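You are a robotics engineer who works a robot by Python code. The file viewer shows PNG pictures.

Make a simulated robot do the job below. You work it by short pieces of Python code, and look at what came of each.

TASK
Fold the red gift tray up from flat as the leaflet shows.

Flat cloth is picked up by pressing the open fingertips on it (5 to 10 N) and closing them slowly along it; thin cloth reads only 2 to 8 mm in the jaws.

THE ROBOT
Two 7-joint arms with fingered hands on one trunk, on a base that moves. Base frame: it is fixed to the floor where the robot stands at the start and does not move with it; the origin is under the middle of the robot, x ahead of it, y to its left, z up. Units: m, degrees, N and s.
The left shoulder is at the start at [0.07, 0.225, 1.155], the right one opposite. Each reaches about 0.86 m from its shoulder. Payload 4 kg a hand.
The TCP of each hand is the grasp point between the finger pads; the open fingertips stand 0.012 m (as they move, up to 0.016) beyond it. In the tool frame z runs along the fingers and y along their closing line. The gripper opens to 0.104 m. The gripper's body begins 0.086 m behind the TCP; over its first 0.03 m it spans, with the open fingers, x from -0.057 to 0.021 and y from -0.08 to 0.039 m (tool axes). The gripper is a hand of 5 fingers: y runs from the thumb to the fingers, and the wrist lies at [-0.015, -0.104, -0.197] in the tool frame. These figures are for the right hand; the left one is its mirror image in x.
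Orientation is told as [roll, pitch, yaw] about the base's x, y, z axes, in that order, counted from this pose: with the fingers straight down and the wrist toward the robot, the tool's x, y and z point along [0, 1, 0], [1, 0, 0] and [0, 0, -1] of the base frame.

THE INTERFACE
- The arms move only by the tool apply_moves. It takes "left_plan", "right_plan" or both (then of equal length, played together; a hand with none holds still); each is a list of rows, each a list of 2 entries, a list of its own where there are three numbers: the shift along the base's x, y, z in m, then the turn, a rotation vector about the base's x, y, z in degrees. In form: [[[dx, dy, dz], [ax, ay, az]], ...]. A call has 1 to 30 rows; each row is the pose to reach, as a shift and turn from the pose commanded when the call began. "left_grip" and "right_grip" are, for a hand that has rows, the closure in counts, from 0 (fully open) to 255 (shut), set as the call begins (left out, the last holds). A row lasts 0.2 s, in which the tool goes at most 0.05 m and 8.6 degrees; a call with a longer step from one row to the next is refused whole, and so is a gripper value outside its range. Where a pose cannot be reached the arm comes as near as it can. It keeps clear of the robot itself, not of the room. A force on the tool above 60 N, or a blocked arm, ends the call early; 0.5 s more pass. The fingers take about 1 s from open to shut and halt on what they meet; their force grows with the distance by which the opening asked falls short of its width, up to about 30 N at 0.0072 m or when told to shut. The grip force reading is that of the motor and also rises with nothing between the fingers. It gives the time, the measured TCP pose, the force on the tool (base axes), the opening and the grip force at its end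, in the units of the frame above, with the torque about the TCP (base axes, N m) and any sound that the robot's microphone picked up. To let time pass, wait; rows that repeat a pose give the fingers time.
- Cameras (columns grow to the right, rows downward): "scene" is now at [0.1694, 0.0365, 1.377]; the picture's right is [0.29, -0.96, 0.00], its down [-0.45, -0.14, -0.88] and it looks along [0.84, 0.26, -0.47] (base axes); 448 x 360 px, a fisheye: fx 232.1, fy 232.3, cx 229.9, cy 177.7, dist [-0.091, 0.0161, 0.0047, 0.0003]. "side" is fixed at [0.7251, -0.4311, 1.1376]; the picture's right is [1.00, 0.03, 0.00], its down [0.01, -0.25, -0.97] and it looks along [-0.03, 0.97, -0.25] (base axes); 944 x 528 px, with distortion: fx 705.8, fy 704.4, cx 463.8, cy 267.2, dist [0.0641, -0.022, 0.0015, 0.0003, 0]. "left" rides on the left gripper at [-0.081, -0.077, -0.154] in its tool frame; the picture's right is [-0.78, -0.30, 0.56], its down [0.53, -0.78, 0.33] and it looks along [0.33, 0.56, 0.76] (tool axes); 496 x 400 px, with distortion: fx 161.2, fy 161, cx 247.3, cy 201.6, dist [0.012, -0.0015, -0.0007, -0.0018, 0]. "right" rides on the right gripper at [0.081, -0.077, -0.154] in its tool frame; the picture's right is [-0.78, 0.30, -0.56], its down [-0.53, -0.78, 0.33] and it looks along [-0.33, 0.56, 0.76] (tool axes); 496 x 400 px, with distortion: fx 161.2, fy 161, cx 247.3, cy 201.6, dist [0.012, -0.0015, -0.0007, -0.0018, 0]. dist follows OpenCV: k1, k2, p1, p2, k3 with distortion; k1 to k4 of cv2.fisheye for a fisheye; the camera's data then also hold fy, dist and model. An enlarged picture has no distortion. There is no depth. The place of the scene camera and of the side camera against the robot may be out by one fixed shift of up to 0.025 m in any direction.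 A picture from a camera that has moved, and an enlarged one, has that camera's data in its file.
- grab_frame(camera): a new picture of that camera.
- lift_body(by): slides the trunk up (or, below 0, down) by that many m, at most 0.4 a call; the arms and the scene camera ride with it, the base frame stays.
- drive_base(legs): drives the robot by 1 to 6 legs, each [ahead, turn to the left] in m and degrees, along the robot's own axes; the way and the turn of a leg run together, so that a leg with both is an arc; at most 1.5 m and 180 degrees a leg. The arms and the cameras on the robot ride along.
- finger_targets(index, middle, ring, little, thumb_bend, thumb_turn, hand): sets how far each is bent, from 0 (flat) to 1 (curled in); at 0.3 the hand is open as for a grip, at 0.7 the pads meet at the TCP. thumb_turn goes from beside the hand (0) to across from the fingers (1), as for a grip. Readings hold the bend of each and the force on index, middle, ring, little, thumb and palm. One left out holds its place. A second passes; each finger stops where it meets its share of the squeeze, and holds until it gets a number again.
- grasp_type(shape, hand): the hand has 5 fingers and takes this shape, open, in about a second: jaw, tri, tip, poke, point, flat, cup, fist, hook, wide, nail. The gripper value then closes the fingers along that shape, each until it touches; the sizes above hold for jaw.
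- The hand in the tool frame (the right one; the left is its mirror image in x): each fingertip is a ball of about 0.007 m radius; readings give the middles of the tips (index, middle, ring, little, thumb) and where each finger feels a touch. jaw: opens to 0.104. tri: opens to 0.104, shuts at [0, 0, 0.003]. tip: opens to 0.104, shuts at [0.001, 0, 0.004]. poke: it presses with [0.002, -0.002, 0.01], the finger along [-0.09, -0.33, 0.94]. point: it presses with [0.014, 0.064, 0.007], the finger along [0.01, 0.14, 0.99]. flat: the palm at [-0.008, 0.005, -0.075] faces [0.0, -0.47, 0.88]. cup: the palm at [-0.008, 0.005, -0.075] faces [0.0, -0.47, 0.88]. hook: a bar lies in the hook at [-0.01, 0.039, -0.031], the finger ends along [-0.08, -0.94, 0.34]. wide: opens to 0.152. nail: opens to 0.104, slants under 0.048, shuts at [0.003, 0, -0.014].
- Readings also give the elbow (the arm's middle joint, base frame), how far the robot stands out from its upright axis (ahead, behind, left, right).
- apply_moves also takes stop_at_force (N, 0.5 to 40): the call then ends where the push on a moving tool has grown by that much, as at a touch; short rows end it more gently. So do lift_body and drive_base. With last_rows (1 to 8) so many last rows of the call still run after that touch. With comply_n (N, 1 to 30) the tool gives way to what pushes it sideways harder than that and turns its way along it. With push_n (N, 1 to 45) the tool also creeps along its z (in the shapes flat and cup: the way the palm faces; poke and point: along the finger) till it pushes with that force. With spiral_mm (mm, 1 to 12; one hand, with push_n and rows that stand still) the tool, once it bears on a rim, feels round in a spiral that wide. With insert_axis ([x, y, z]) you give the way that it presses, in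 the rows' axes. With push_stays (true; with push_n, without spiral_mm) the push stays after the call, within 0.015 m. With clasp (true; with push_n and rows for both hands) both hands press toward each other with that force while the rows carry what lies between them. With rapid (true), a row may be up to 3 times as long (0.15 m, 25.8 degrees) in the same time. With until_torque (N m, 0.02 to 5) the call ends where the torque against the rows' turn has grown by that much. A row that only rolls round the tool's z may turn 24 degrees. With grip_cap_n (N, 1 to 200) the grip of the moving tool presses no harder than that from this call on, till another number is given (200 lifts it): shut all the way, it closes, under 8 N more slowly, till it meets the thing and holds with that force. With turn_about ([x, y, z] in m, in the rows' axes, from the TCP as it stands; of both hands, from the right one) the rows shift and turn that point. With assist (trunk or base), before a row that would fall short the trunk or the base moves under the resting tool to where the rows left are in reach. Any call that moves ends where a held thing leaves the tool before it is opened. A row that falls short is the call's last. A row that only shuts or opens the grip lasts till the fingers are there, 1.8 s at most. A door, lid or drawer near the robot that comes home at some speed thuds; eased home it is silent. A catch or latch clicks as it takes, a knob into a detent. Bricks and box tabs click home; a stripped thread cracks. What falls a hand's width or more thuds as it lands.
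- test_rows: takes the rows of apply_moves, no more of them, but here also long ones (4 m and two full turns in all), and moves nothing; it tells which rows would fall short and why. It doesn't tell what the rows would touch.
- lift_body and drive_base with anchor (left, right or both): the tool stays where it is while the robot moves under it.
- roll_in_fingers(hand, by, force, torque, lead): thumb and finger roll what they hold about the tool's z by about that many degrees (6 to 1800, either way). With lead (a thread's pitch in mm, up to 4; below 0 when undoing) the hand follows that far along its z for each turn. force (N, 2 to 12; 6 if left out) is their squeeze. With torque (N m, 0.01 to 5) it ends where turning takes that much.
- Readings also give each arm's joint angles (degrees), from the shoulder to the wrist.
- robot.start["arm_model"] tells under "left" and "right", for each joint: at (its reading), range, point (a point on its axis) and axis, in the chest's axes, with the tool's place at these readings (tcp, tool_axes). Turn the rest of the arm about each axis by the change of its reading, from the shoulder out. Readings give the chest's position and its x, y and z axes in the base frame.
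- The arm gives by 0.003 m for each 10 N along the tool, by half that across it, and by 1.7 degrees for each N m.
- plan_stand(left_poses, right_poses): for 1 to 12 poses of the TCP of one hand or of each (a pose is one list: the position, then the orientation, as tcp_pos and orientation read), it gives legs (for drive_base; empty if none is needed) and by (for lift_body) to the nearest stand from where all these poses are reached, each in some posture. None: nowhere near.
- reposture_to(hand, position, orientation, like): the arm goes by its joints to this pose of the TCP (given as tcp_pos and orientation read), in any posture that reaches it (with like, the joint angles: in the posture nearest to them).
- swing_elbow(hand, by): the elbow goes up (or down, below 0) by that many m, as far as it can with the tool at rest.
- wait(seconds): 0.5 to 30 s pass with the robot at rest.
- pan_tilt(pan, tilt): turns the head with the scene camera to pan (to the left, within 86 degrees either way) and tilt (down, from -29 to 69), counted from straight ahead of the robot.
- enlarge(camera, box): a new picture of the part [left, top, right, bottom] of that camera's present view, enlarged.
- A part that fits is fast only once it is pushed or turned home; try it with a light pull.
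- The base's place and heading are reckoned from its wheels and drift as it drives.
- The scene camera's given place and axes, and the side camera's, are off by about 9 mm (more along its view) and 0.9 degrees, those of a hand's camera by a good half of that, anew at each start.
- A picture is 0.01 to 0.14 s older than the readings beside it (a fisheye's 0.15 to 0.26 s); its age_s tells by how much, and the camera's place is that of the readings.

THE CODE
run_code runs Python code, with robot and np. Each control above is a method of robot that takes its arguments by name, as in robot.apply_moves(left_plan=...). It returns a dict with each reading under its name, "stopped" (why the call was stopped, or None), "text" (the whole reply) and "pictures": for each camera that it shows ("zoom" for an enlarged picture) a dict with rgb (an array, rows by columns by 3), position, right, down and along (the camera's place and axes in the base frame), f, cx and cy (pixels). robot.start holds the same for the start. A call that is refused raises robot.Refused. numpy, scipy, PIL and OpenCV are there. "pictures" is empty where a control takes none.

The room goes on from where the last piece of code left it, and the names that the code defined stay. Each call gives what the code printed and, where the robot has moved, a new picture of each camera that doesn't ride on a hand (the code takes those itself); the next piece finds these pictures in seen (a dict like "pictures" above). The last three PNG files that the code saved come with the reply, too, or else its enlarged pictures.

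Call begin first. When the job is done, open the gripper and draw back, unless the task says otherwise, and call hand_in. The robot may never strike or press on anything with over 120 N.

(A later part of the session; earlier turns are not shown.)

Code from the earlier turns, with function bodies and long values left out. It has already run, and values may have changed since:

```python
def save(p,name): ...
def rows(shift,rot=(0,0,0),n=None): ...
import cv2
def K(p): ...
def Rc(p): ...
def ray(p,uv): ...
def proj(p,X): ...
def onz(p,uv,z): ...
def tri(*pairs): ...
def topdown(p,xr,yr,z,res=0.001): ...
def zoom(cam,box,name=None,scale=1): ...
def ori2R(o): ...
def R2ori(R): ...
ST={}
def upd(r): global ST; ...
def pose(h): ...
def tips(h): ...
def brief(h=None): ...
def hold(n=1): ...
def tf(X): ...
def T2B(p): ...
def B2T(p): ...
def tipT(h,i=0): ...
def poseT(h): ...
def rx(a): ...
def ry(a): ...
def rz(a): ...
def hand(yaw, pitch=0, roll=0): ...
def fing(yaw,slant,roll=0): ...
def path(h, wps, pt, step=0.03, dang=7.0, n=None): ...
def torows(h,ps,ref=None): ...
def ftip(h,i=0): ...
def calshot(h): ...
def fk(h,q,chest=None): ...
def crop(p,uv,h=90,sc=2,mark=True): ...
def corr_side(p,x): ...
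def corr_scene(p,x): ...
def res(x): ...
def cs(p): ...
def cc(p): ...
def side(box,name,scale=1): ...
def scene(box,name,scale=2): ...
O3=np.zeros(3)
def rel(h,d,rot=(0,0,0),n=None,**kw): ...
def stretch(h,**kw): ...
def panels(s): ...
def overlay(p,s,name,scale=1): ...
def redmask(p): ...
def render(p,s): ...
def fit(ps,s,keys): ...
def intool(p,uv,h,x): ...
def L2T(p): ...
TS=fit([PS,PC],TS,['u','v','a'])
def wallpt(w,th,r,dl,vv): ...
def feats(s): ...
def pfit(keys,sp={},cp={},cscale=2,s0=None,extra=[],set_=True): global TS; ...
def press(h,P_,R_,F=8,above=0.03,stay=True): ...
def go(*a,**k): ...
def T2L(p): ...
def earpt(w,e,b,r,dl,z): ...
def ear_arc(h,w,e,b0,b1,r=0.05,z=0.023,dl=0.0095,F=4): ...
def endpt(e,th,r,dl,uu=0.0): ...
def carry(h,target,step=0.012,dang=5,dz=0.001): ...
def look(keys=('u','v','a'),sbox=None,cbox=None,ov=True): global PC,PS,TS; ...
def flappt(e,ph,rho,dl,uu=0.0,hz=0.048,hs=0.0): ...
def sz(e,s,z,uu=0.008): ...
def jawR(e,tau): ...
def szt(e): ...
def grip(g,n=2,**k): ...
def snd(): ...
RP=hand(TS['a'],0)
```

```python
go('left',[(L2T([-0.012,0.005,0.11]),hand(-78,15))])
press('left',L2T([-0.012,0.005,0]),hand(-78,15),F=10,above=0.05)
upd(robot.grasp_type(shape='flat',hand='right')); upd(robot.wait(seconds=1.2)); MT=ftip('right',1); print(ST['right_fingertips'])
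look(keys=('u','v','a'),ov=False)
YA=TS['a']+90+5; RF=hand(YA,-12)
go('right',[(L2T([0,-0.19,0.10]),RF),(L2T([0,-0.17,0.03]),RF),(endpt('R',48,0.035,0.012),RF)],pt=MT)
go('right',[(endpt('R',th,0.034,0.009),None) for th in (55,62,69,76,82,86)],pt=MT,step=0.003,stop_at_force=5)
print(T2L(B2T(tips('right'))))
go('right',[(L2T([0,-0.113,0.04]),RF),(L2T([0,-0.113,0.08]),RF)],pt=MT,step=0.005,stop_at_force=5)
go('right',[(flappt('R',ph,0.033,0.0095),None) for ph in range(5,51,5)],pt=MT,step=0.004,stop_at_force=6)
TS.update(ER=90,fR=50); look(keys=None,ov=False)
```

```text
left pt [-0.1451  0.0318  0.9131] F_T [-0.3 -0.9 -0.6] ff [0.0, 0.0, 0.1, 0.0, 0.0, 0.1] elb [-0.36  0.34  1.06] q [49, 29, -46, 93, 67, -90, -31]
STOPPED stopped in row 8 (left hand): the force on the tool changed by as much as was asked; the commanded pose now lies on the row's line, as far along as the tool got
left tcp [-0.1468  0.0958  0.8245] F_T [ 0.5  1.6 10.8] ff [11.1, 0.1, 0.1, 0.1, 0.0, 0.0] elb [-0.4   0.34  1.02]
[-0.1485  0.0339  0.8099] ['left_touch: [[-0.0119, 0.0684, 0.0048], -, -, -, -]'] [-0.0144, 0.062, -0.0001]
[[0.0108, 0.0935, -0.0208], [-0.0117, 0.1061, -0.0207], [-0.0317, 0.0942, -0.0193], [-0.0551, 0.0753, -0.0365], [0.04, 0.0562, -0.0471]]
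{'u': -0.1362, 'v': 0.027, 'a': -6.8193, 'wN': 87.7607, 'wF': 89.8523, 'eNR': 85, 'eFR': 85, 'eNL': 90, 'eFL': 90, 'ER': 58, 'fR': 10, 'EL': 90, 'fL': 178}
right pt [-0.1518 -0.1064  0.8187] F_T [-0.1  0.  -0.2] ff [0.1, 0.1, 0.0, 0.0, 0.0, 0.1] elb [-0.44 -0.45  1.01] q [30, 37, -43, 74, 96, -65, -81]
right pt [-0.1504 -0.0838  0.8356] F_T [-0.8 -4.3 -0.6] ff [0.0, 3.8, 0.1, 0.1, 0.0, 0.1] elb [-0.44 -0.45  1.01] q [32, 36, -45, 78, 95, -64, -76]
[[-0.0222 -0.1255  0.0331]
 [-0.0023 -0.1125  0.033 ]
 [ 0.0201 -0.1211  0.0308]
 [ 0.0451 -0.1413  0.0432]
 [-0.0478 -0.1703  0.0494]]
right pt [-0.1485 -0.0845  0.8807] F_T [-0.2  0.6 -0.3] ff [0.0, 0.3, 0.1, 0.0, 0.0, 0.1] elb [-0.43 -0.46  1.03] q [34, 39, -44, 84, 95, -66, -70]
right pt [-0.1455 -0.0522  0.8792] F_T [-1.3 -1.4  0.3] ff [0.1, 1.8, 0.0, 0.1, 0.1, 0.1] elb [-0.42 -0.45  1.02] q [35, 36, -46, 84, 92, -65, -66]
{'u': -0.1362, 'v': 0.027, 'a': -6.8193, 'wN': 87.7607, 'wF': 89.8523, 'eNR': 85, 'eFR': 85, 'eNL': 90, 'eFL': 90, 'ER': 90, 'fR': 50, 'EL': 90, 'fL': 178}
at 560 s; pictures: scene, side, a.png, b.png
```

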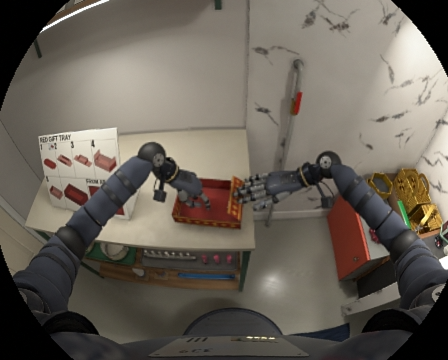

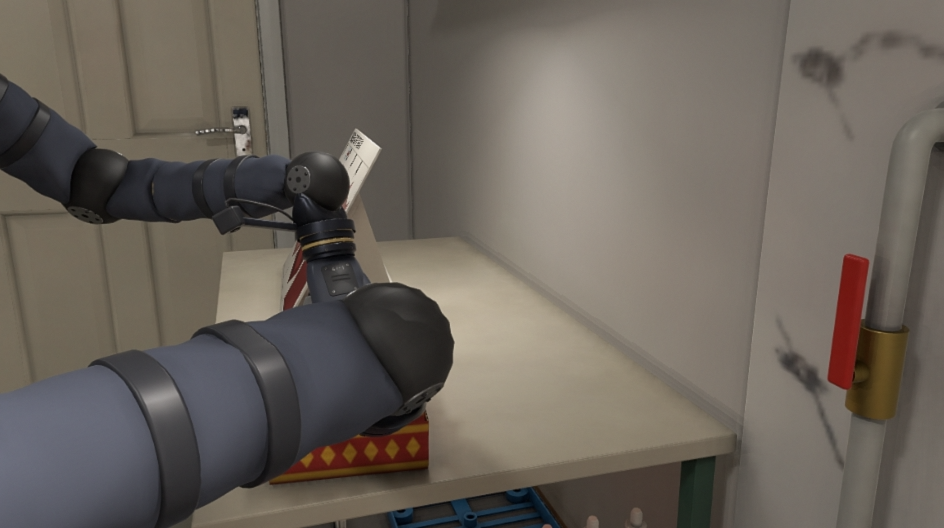

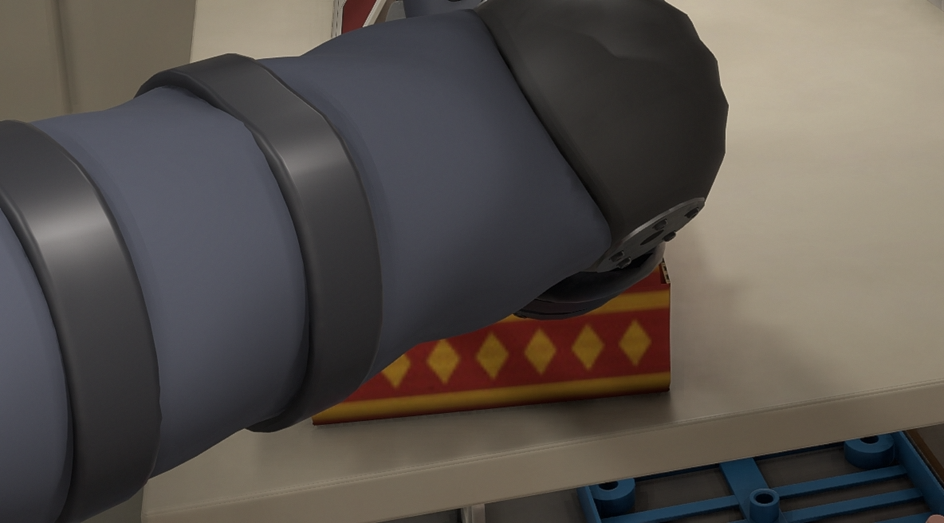

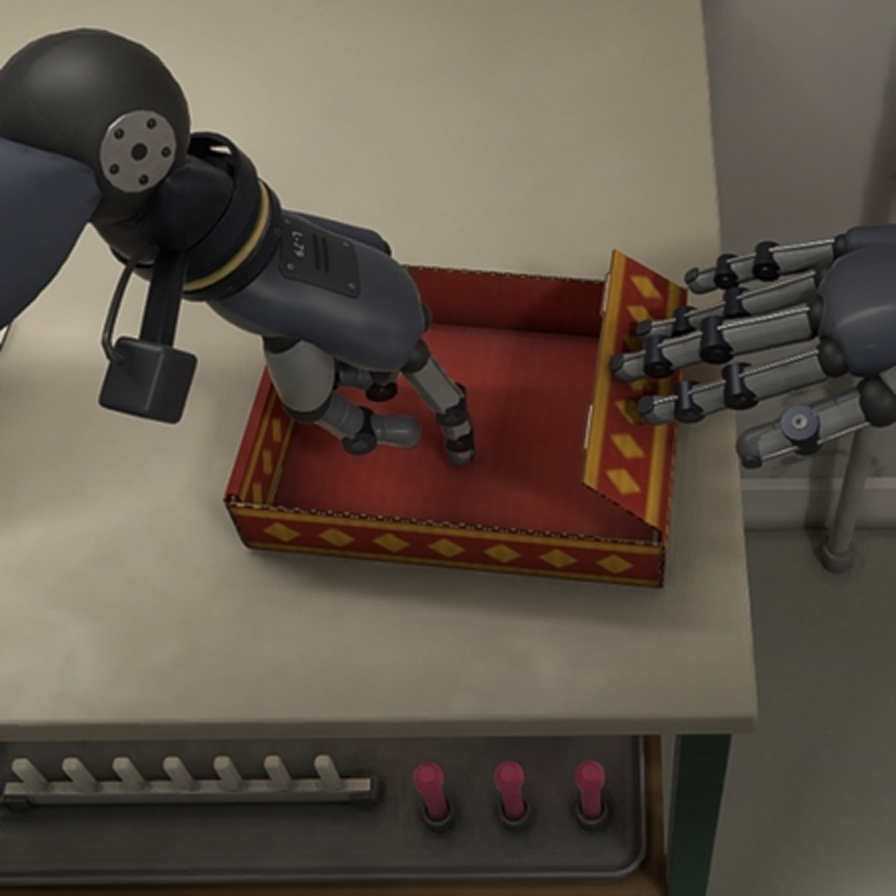

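```python
go('right',[(flappt('R',ph,0.033,0.009),hand(YA,-12+(ph-50)*0.2)) for ph in range(55,91,5)],pt=MT,step=0.004,stop_at_force=6)
go('right',[(flappt('R',ph,0.036,0.008),hand(YA,-4+(ph-90)*0.65)) for ph in range(95,121,5)],pt=MT,step=0.003,dang=2,stop_at_force=6)
print(T2L(B2T(tips('right'))))
look(keys=None,ov=False); save(cv2.resize(PC['rgb'],None,fx=2,fy=2,interpolation=cv2.INTER_CUBIC),'c.png')
go('right',[(flappt('R',95,0.036,0.010),hand(YA,5)),(L2T([0,-0.072,0.08]),hand(YA,0)),(L2T([0,-0.085,0.115]),hand(YA,-5)),(L2T([0,-0.12,0.13]),hand(YA-5,-20))],pt=MT,step=0.012)
upd(robot.grasp_type(shape='jaw',hand='right'))
upd(robot.apply_moves(right_plan=hold(2),right_grip=165,grip_cap_n=15)); upd(robot.wait(seconds=0.5)); TH=ftip('right',4); print(ST['right_fingertips'])
TS.update(ER=67,fR=80); look(keys=('u','v','a'))
```

```text
right pt [-0.1445 -0.0391  0.8596] F_T [-0.2 -1.7  2.7] ff [0.0, 1.5, 0.2, 0.0, 0.1, 0.1] elb [-0.4  -0.43  1.03] q [39, 34, -50, 86, 84, -66, -58]
right pt [-0.1426 -0.0355  0.837 ] F_T [ 0.7 -0.7  2.8] ff [1.0, 0.5, 0.0, 0.1, 0.0, 0.1] elb [-0.36 -0.41  1.06] q [49, 30, -61, 88, 69, -77, -41]
[[-0.0223 -0.0749  0.0407]
 [ 0.0003 -0.0635  0.0343]
 [ 0.0229 -0.0687  0.0407]
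 [ 0.0467 -0.0842  0.0588]
 [-0.0466 -0.1081  0.0749]]
{'u': -0.1362, 'v': 0.027, 'a': -6.8193, 'wN': 87.7607, 'wF': 89.8523, 'eNR': 85, 'eFR': 85, 'eNL': 90, 'eFL': 90, 'ER': 90, 'fR': 50, 'EL': 90, 'fL': 178}
right pt [-0.1523 -0.0933  0.9312] F_T [-0.7  1.4  0.7] ff [0.1, 0.0, 0.0, 0.0, 0.0, 0.1] elb [-0.46 -0.49  1.03] q [29, 44, -38, 92, 102, -61, -67]
[[0.0058, 0.0244, 0.0045], [-0.0105, 0.0259, 0.0046], [-0.0278, 0.0264, 0.0012], [-0.0435, 0.0275, -0.012], [0.0002, -0.026, 0.0026]]
{'u': -0.1349, 'v': 0.0269, 'a': -7.514, 'wN': 87.7607, 'wF': 89.8523, 'eNR': 85, 'eFR': 85, 'eNL': 90, 'eFL': 90, 'ER': 67, 'fR': 80, 'EL': 90, 'fL': 178}
at 572 s; pictures: scene, side, c.png, a.png, b.png
```

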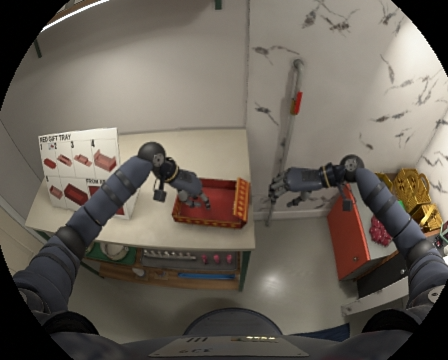

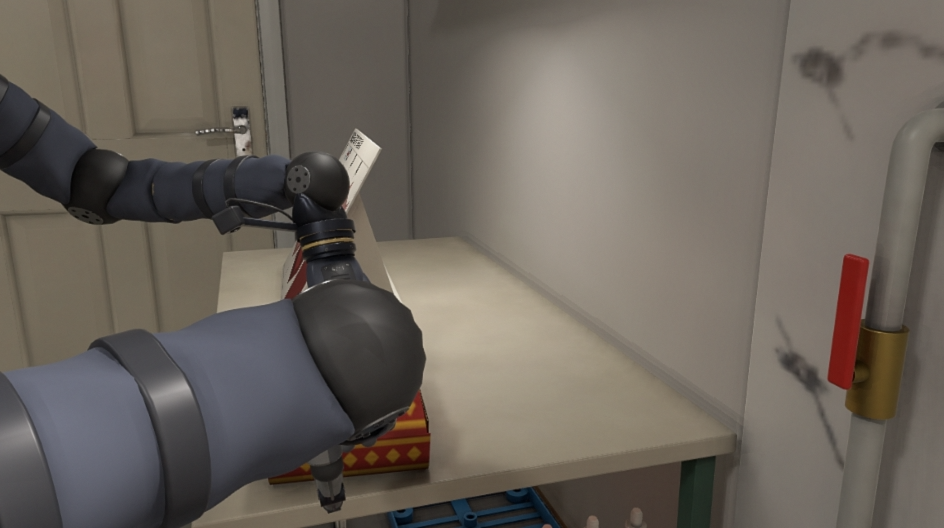

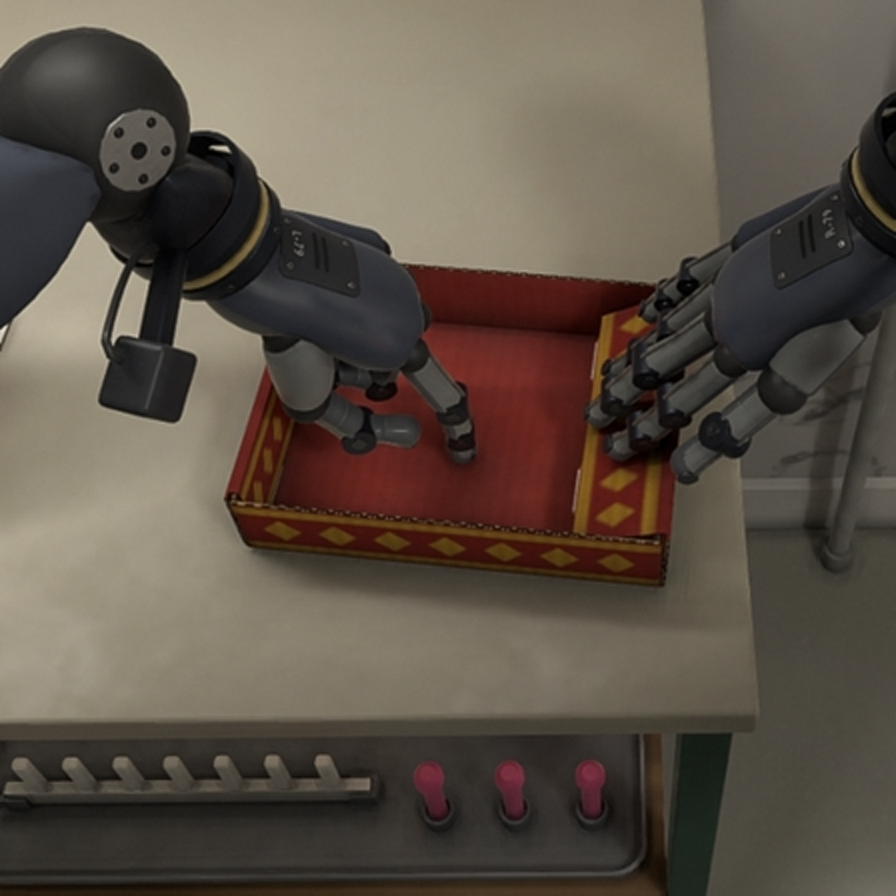

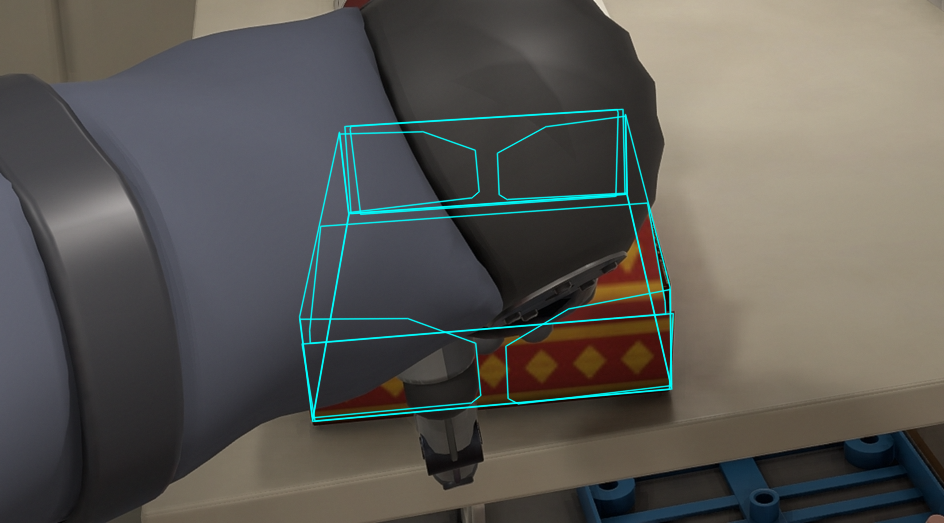

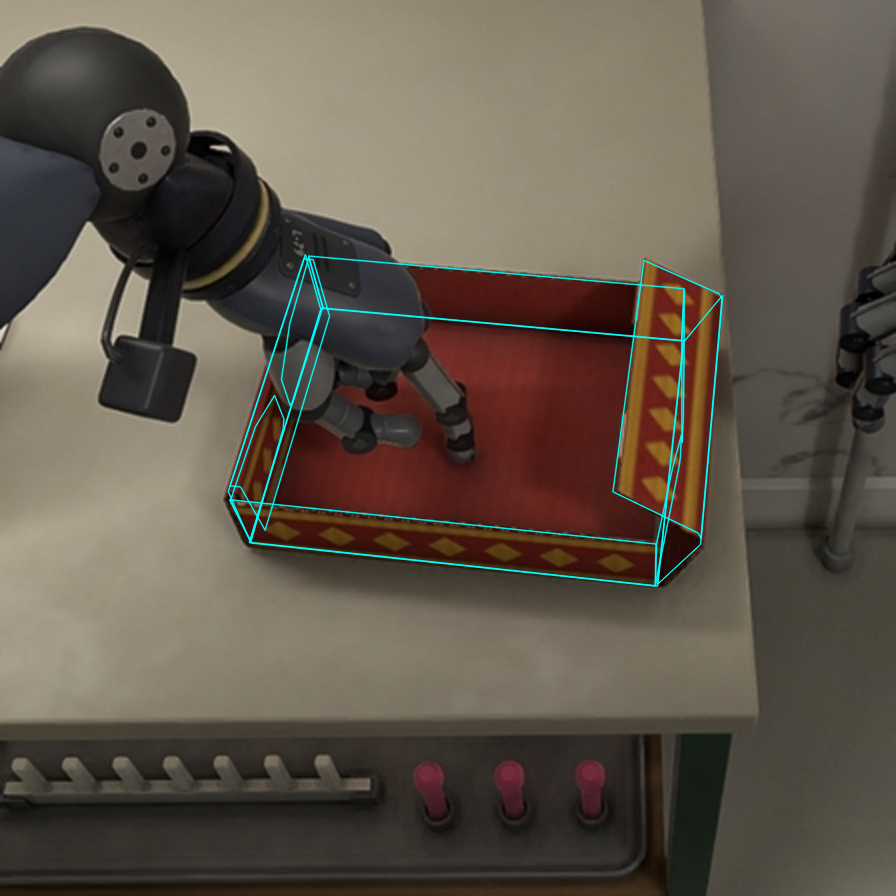

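```python
TS.update(u=-0.1355,v=0.027,a=-7.0)
go('right',[(sz('R',0.032,0.07),jawR('R',32))],pt=TH,step=0.015); print(szt('R')[[1,4]])
go('right',[(sz('R',0.028,0.045),None),(sz('R',0.018,0.034),None),(sz('R',0.0115,0.032),None)],pt=TH,step=0.003,stop_at_force=6); print(szt('R')[[1,4]])
go('right',[(sz('R',0.009,0.032),None)],pt=TH,step=0.0015); print(szt('R')[[1,4]])
go('right',[(sz('R',0.009,0.030),jawR('R',20))],pt=TH,step=0.003,dang=2); print(szt('R')[[1,4]])
grip(175); TH=ftip('right',4)
for i in range(3):
    go('right',[(sz('R',0.009,0.026),jawR('R',0))],pt=TH,step=0.003,dang=2); print(szt('R')[[1,4]])
    if not ST['stopped']: break
look(keys=None,ov=False)
```

```text
right pt [-0.158  -0.1027  0.8717] F_T [-0.3  0.5  0.1] ff [0.0, 0.0, 0.0, 0.1, 0.0, 0.1] elb [-0.44 -0.42  1.  ] q [30, 31, -39, 86, 104, -56, -70]
[[-0.0136  0.096   0.0042]
 [ 0.0314  0.0702 -0.0065]]
right pt [-0.1579 -0.0824  0.8316] F_T [ 0.3 -1.4  0.3] ff [0.0, 0.3, 0.1, 0.0, 0.4, 0.1] elb [-0.44 -0.4   0.98] q [28, 27, -40, 81, 103, -55, -76]
  > heard: click, click
[[-0.0324  0.0559  0.001 ]
 [ 0.0113  0.0301 -0.0089]]
right pt [-0.1558 -0.0813  0.8368] F_T [ 1.1 -0.6  0.2] ff [0.1, 0.1, 0.1, 0.1, 0.7, 0.0] elb [-0.44 -0.4   0.98] q [28, 27, -40, 81, 102, -55, -75]
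[[-0.0338  0.0608  0.0048]
 [ 0.0112  0.0341 -0.0067]]
right pt [-0.1577 -0.079   0.8307] F_T [ 1.4 -1.6  1.7] ff [0.0, 0.8, 0.0, 0.1, 2.0, 0.0] elb [-0.41 -0.41  1.  ] q [35, 28, -49, 84, 91, -53, -61]
[[-0.0422  0.0452  0.0013]
 [ 0.0081  0.0288 -0.0097]]
grip 175 0.0323 ff [0.6, 0.5, 0.0, 0.0, 4.3, 0.0] F [ 0.9 -3.9  2. ] 
right pt [-0.1562 -0.0797  0.8293] F_T [-0.8 -2.6  2.9] ff [0.3, 0.9, 0.1, 0.1, 4.0, 0.0] elb [-0.37 -0.38  1.03] q [45, 24, -59, 84, 72, -62, -39]
[[-0.0372  0.0266  0.004 ]
 [ 0.0084  0.0278 -0.0075]]
{'u': -0.1355, 'v': 0.027, 'a': -7.0, 'wN': 87.7607, 'wF': 89.8523, 'eNR': 85, 'eFR': 85, 'eNL': 90, 'eFL': 90, 'ER': 67, 'fR': 80, 'EL': 90, 'fL': 178}
at 584 s; pictures: scene, side, a.png, b.png
```

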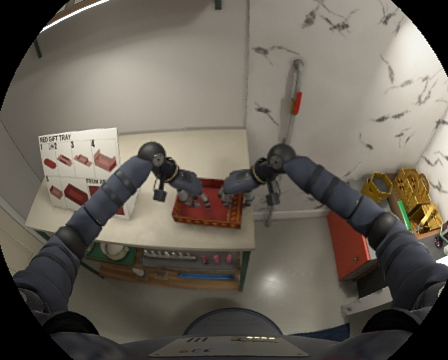

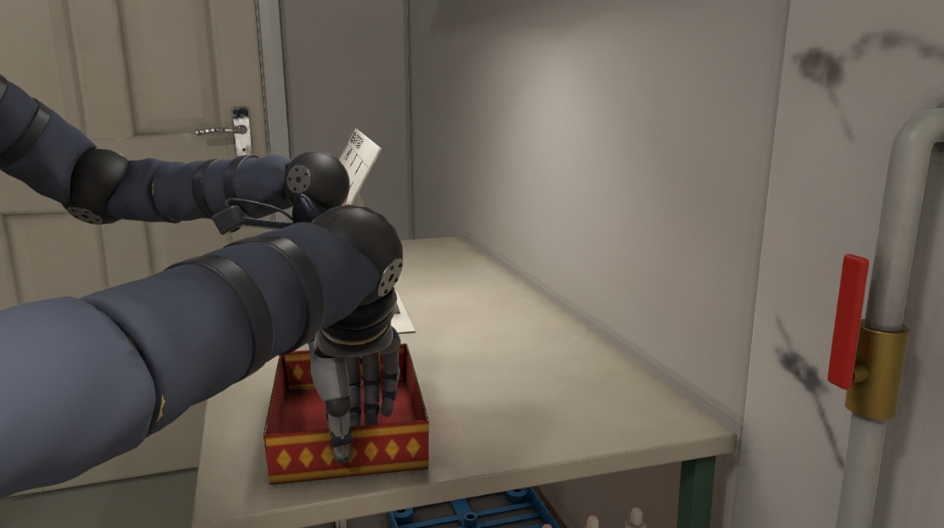

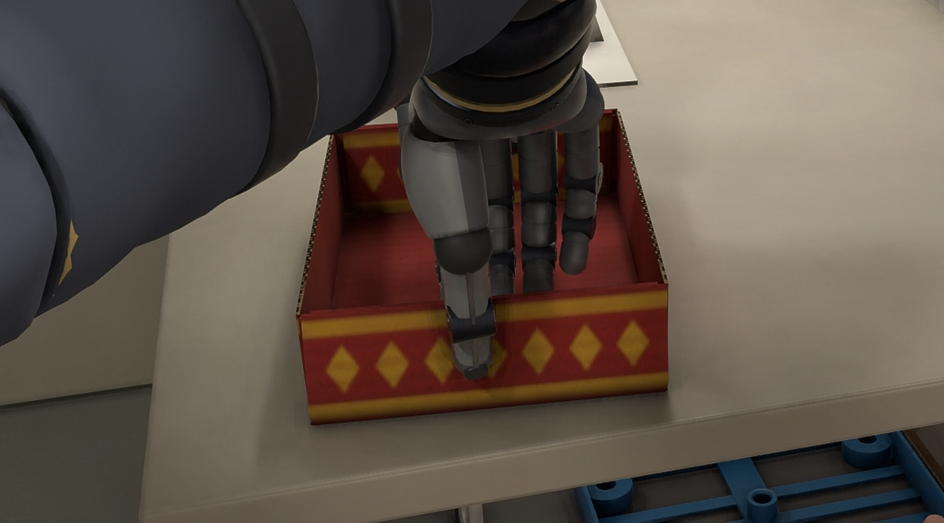

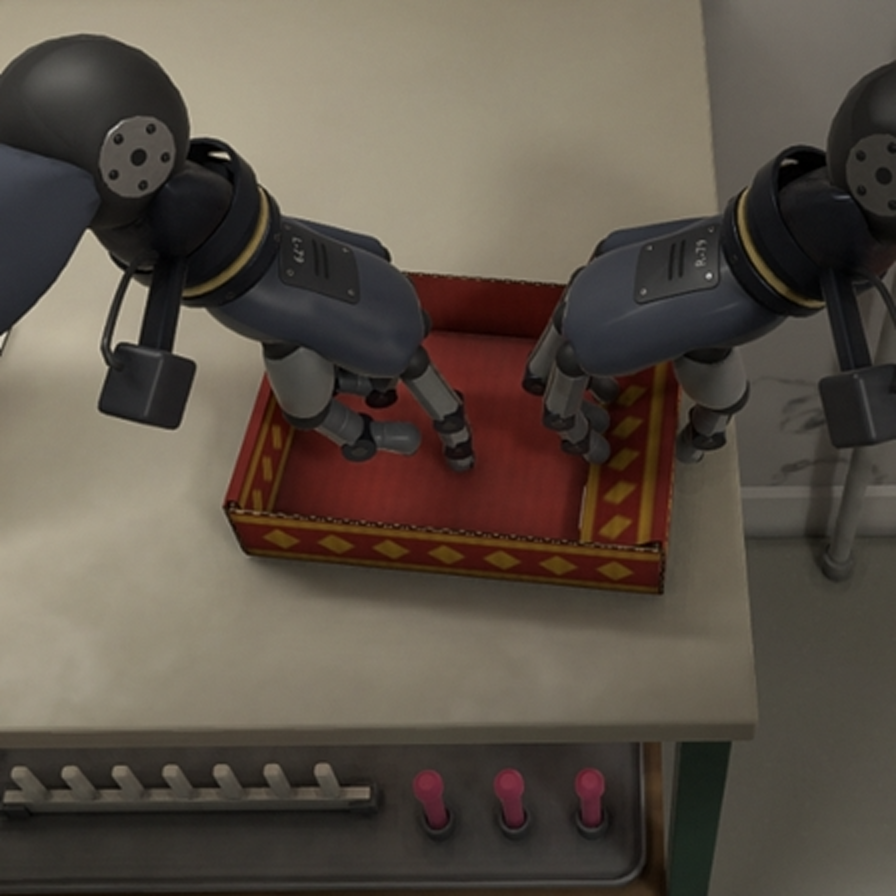

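```python
def goto_tcp(s,z,tau=0,e='R',**k):
    for i in range(3):
        go('right',[(sz(e,s,z),jawR(e,tau))],pt=O3,step=0.002,dang=1.5,quiet=True,**k)
        if not ST['stopped']: break
goto_tcp(-0.0105,0.027); grip(189); print(szt('R')[[0,1,4]])
goto_tcp(-0.0085,0.024); grip(202); print(szt('R')[[0,1,4]])
goto_tcp(-0.008,0.0165); print(szt('R')[[0,1,4]])
goto_tcp(-0.0065,0.0165); grip(214); print(szt('R')[[0,1,4]])
look(keys=None,ov=False)
p=robot.grab_frame(camera='left')['pictures']['left']; save(cv2.resize(p['rgb'],None,fx=2,fy=2,interpolation=cv2.INTER_CUBIC),'a.png')
```

```text
grip 189 0.0264 ff [1.0, 0.4, 0.3, 0.0, 3.3, 0.0] F [-0.6 -1.1  0.7] 
[[-0.0295  0.0224 -0.0152]
 [-0.0302  0.0238  0.0024]
 [ 0.0088  0.0238 -0.0086]]
grip 202 0.021 ff [1.6, 0.7, 0.0, 0.0, 6.4, 0.0] F [-0.6 -4.   0.1] 
[[-0.0218  0.021  -0.0131]
 [-0.0229  0.0206  0.004 ]
 [ 0.0096  0.0218 -0.0075]]
[[-0.0265  0.0126 -0.0137]
 [-0.0278  0.0129  0.004 ]
 [ 0.0105  0.013  -0.0074]]
grip 214 0.0172 ff [4.8, 2.4, 0.1, 0.0, 10.4, 0.0] F [-0.9 -2.7  0.3] 
[[-0.0206  0.0126 -0.014 ]
 [-0.0216  0.0125  0.003 ]
 [ 0.0087  0.0145 -0.0084]]
{'u': -0.1355, 'v': 0.027, 'a': -7.0, 'wN': 87.7607, 'wF': 89.8523, 'eNR': 85, 'eFR': 85, 'eNL': 90, 'eFL': 90, 'ER': 67, 'fR': 80, 'EL': 90, 'fL': 178}
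at 592 s; pictures: scene, side, b.png, a.png
```

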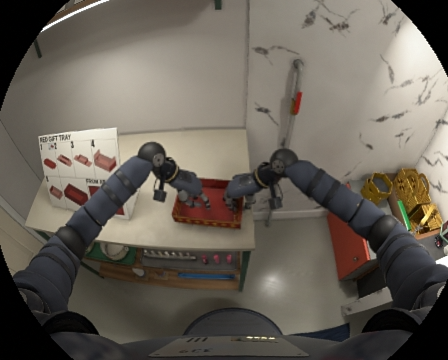

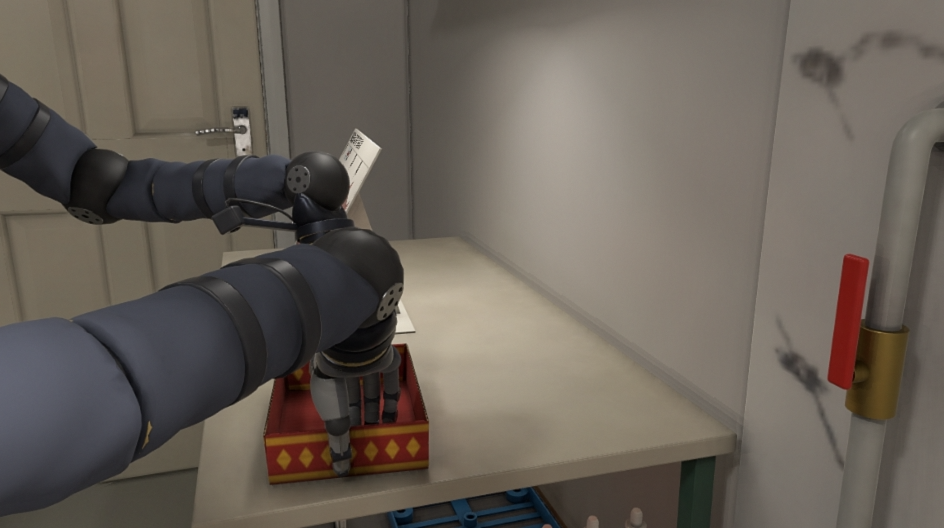

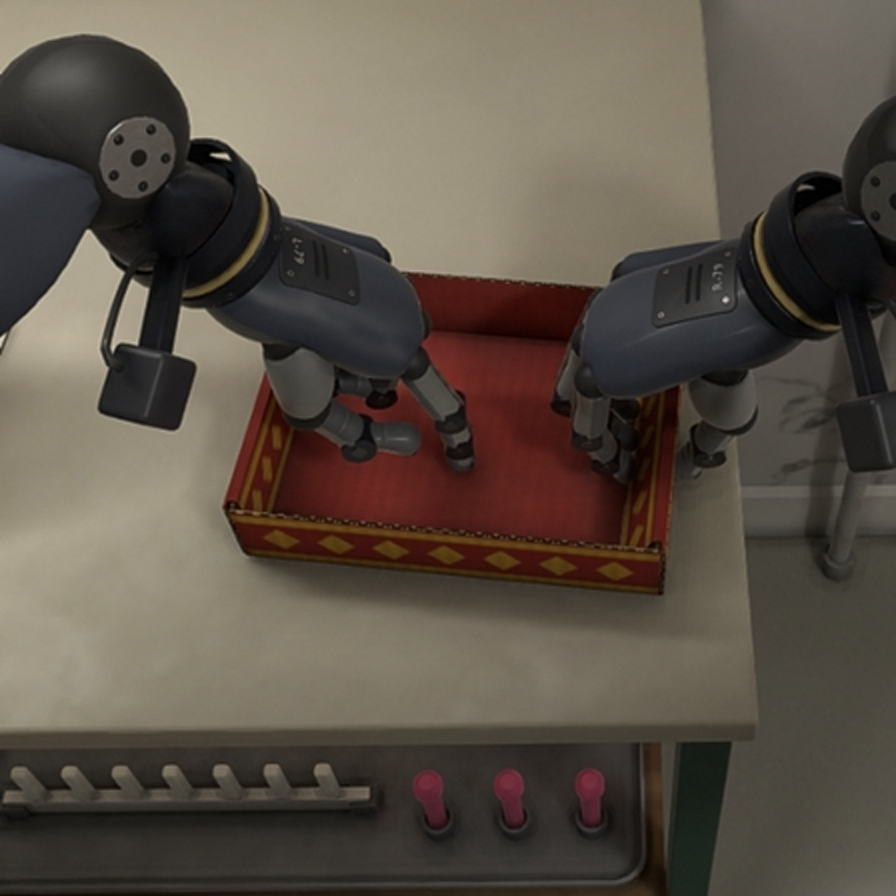

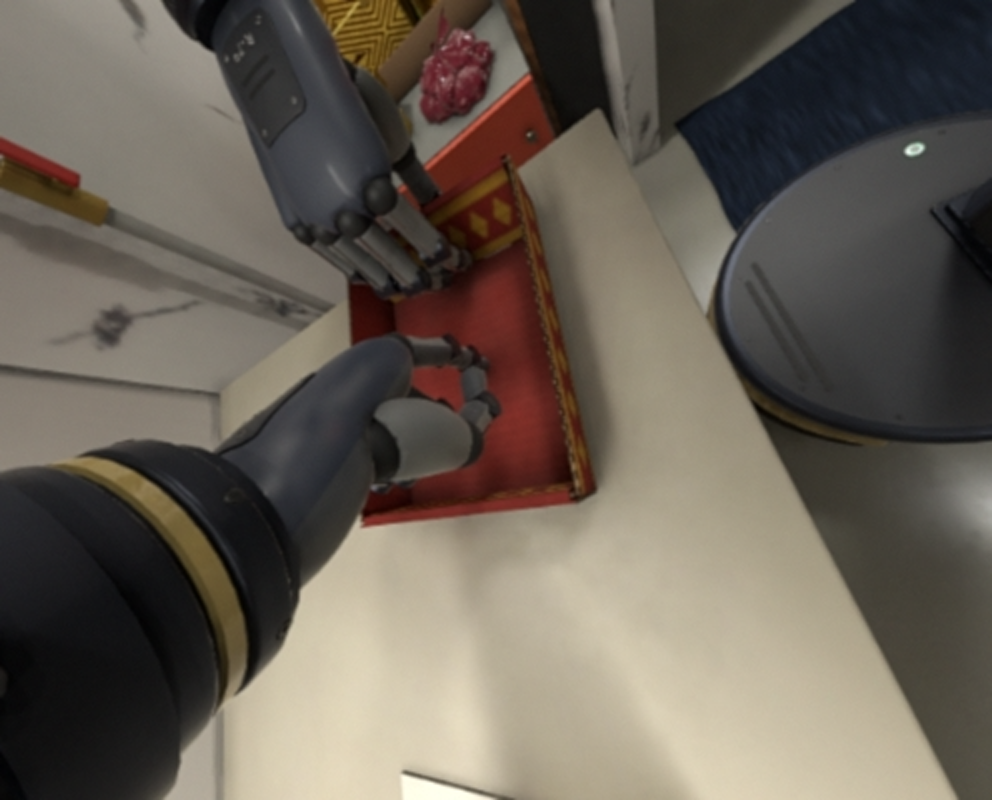

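```python
goto_tcp(-0.004,0.0165); grip(245,n=3); print(szt('R')[[0,1,4]])
go('right',[(sz('R',-0.0015,0.018),jawR('R',6))],pt=O3,step=0.002,dang=1,right_grip=255,grip_cap_n=18); snd()
upd(robot.wait(seconds=0.6)); snd(); print(szt('R')[[0,1,4]],ST['right_opening'])
if ST['right_opening']<0.010:
    go('right',[(sz('R',-0.0015,0.015),jawR('R',0))],pt=O3,step=0.002,dang=1,grip_cap_n=8)
    for g in (232,222,205,180): grip(g,n=3)
look(keys=None,ov=False)
zoom('left',[190,70,290,170],'a.png',2)
```

```text
grip 245 0.0172 ff [5.7, 3.9, 1.4, 0.0, 12.6, 0.0] F [-0.3 -2.2  1.2] 
[[-0.0194  0.0133 -0.013 ]
 [-0.0196  0.0124  0.0035]
 [ 0.0093  0.0134 -0.0075]]
right pt [-0.1564 -0.0694  0.8167] F_T [ 1.1 -2.7 -0.9] ff [6.1, 2.9, 0.5, 0.4, 12.7, 0.1] elb [-0.39 -0.4   1.02] q [40, 27, -56, 84, 78, -58, -47]
[[-0.0097  0.0131 -0.0129]
 [-0.0107  0.0128  0.0036]
 [ 0.0062  0.0141 -0.0076]] 0.0088
right pt [-0.1563 -0.07    0.8186] F_T [-0.9 -2.4  0.8] ff [1.9, 1.3, 0.0, 0.2, 6.0, 0.0] elb [-0.37 -0.39  1.02] q [43, 26, -59, 84, 72, -61, -42]
  > heard: click, click
grip 232 0.0077 ff [0.1, 0.1, 0.0, 0.0, 0.8, 0.0] F [ 0.3 -0.5 -0.6] 
  > heard: click, click
grip 222 0.0105 ff [0.0, 0.1, 0.0, 0.0, 0.0, 0.0] F [-0.5  0.2  0. ] 
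grip 205 0.0215 ff [0.0, 0.0, 0.0, 0.0, 0.1, 0.0] F [-0.3 -0.2  0. ] 
grip 180 0.0313 ff [0.0, 0.1, 0.0, 0.0, 0.0, 0.0] F [-0.5 -0.3  0.5] 
{'u': -0.1355, 'v': 0.027, 'a': -7.0, 'wN': 87.7607, 'wF': 89.8523, 'eNR': 85, 'eFR': 85, 'eNL': 90, 'eFL': 90, 'ER': 67, 'fR': 80, 'EL': 90, 'fL': 178}
at 602 s; pictures: scene, side, b.png, a.png
```

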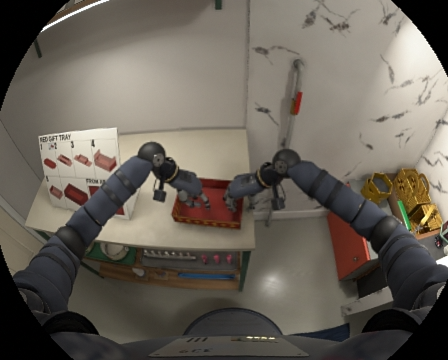

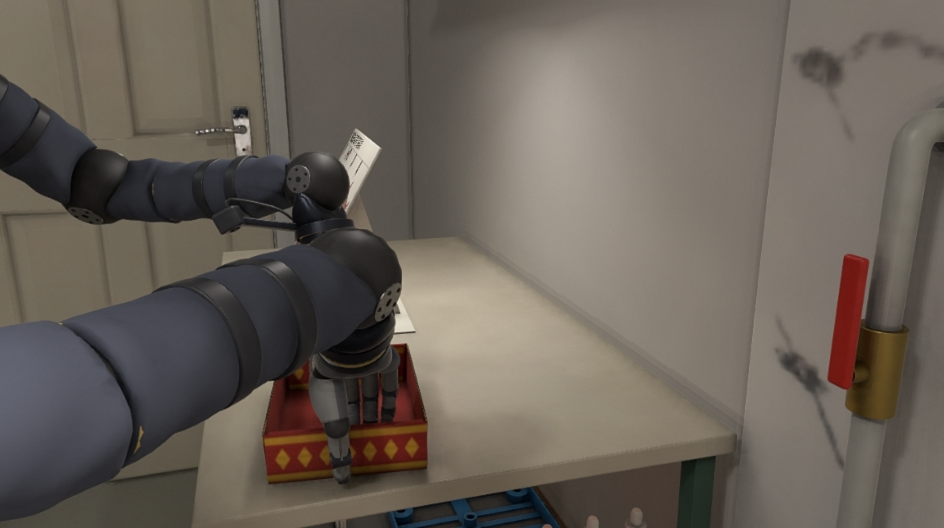

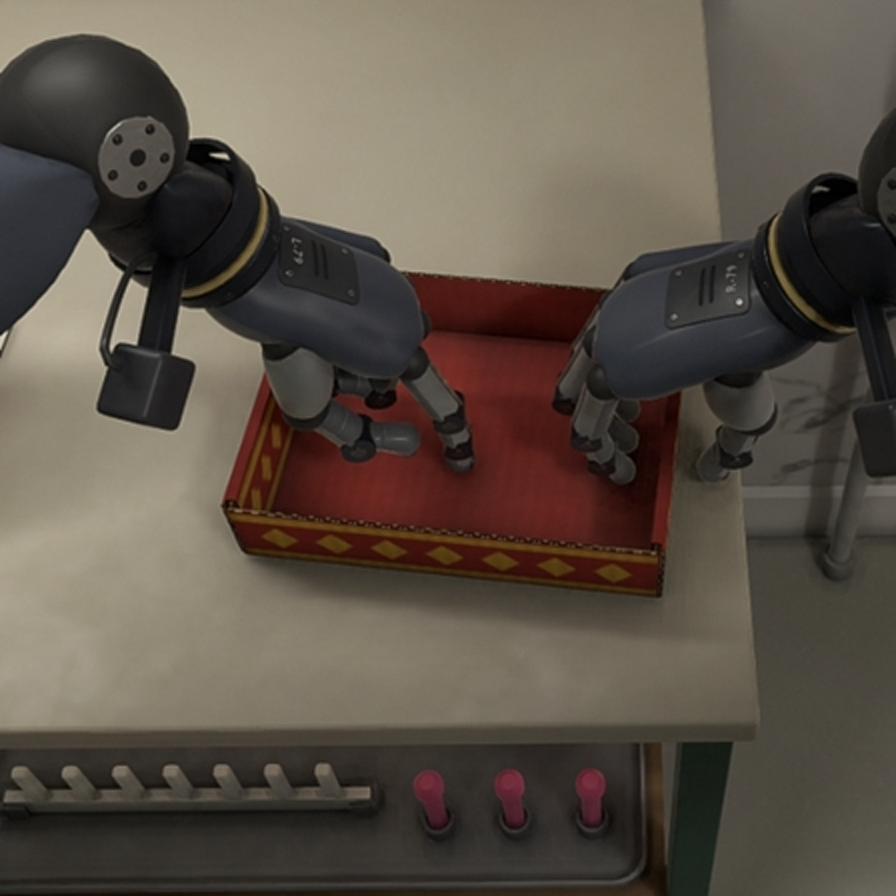

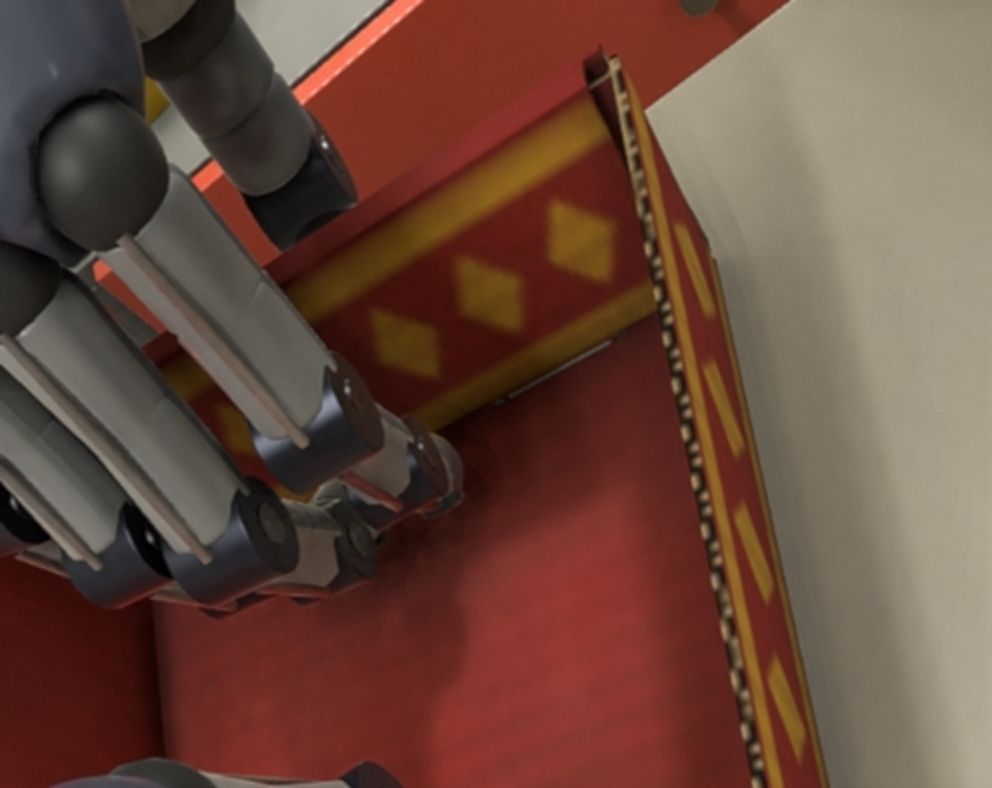

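```python
rel('right',[0,0,0.09],n=6); snd()
go('right',[((-0.22,-0.2,0.97),hand(40,0))],pt=O3)
rel('left',[0,0,0.09]); snd()
go('left',[((-0.20,0.17,0.96),hand(-40,10))])
upd(robot.wait(seconds=3)); snd()
TS.update(ER=90,fR=178,eNR=90,eFR=90)
look(keys=None,ov=False)
side([275,335,420,416],'c.png')
```

```text
right tcp [-0.1566 -0.07    0.9113] F_T [-0.3  0.5  0.5] ff [0.0, 0.0, 0.0, 0.0, 0.1, 0.0] elb [-0.36 -0.41  1.06]
right pt [-0.2194 -0.1995  0.9705] F_T [-0.1  0.7  0.3] ff [0.0, 0.0, 0.0, 0.1, 0.0, 0.1] elb [-0.46 -0.53  1.09] q [38, 56, -44, 129, 56, -70, 19]
left tcp [-0.1468  0.0945  0.9074] F_T [-0.4  1.4  0.6] ff [0.1, 0.0, 0.0, 0.0, 0.0, 0.0] elb [-0.38  0.34  1.05]
left pt [-0.2014  0.171   0.9612] F_T [0.3 0.1 0. ] ff [0.1, 0.1, 0.1, 0.0, 0.0, 0.1] elb [-0.51  0.47  1.09] q [26, 60, -24, 125, 68, -81, 4]
{'u': -0.1355, 'v': 0.027, 'a': -7.0, 'wN': 87.7607, 'wF': 89.8523, 'eNR': 90, 'eFR': 90, 'eNL': 90, 'eFL': 90, 'ER': 90, 'fR': 178, 'EL': 90, 'fL': 178}
at 612 s; pictures: scene, side, a.png, b.png, c.png
```

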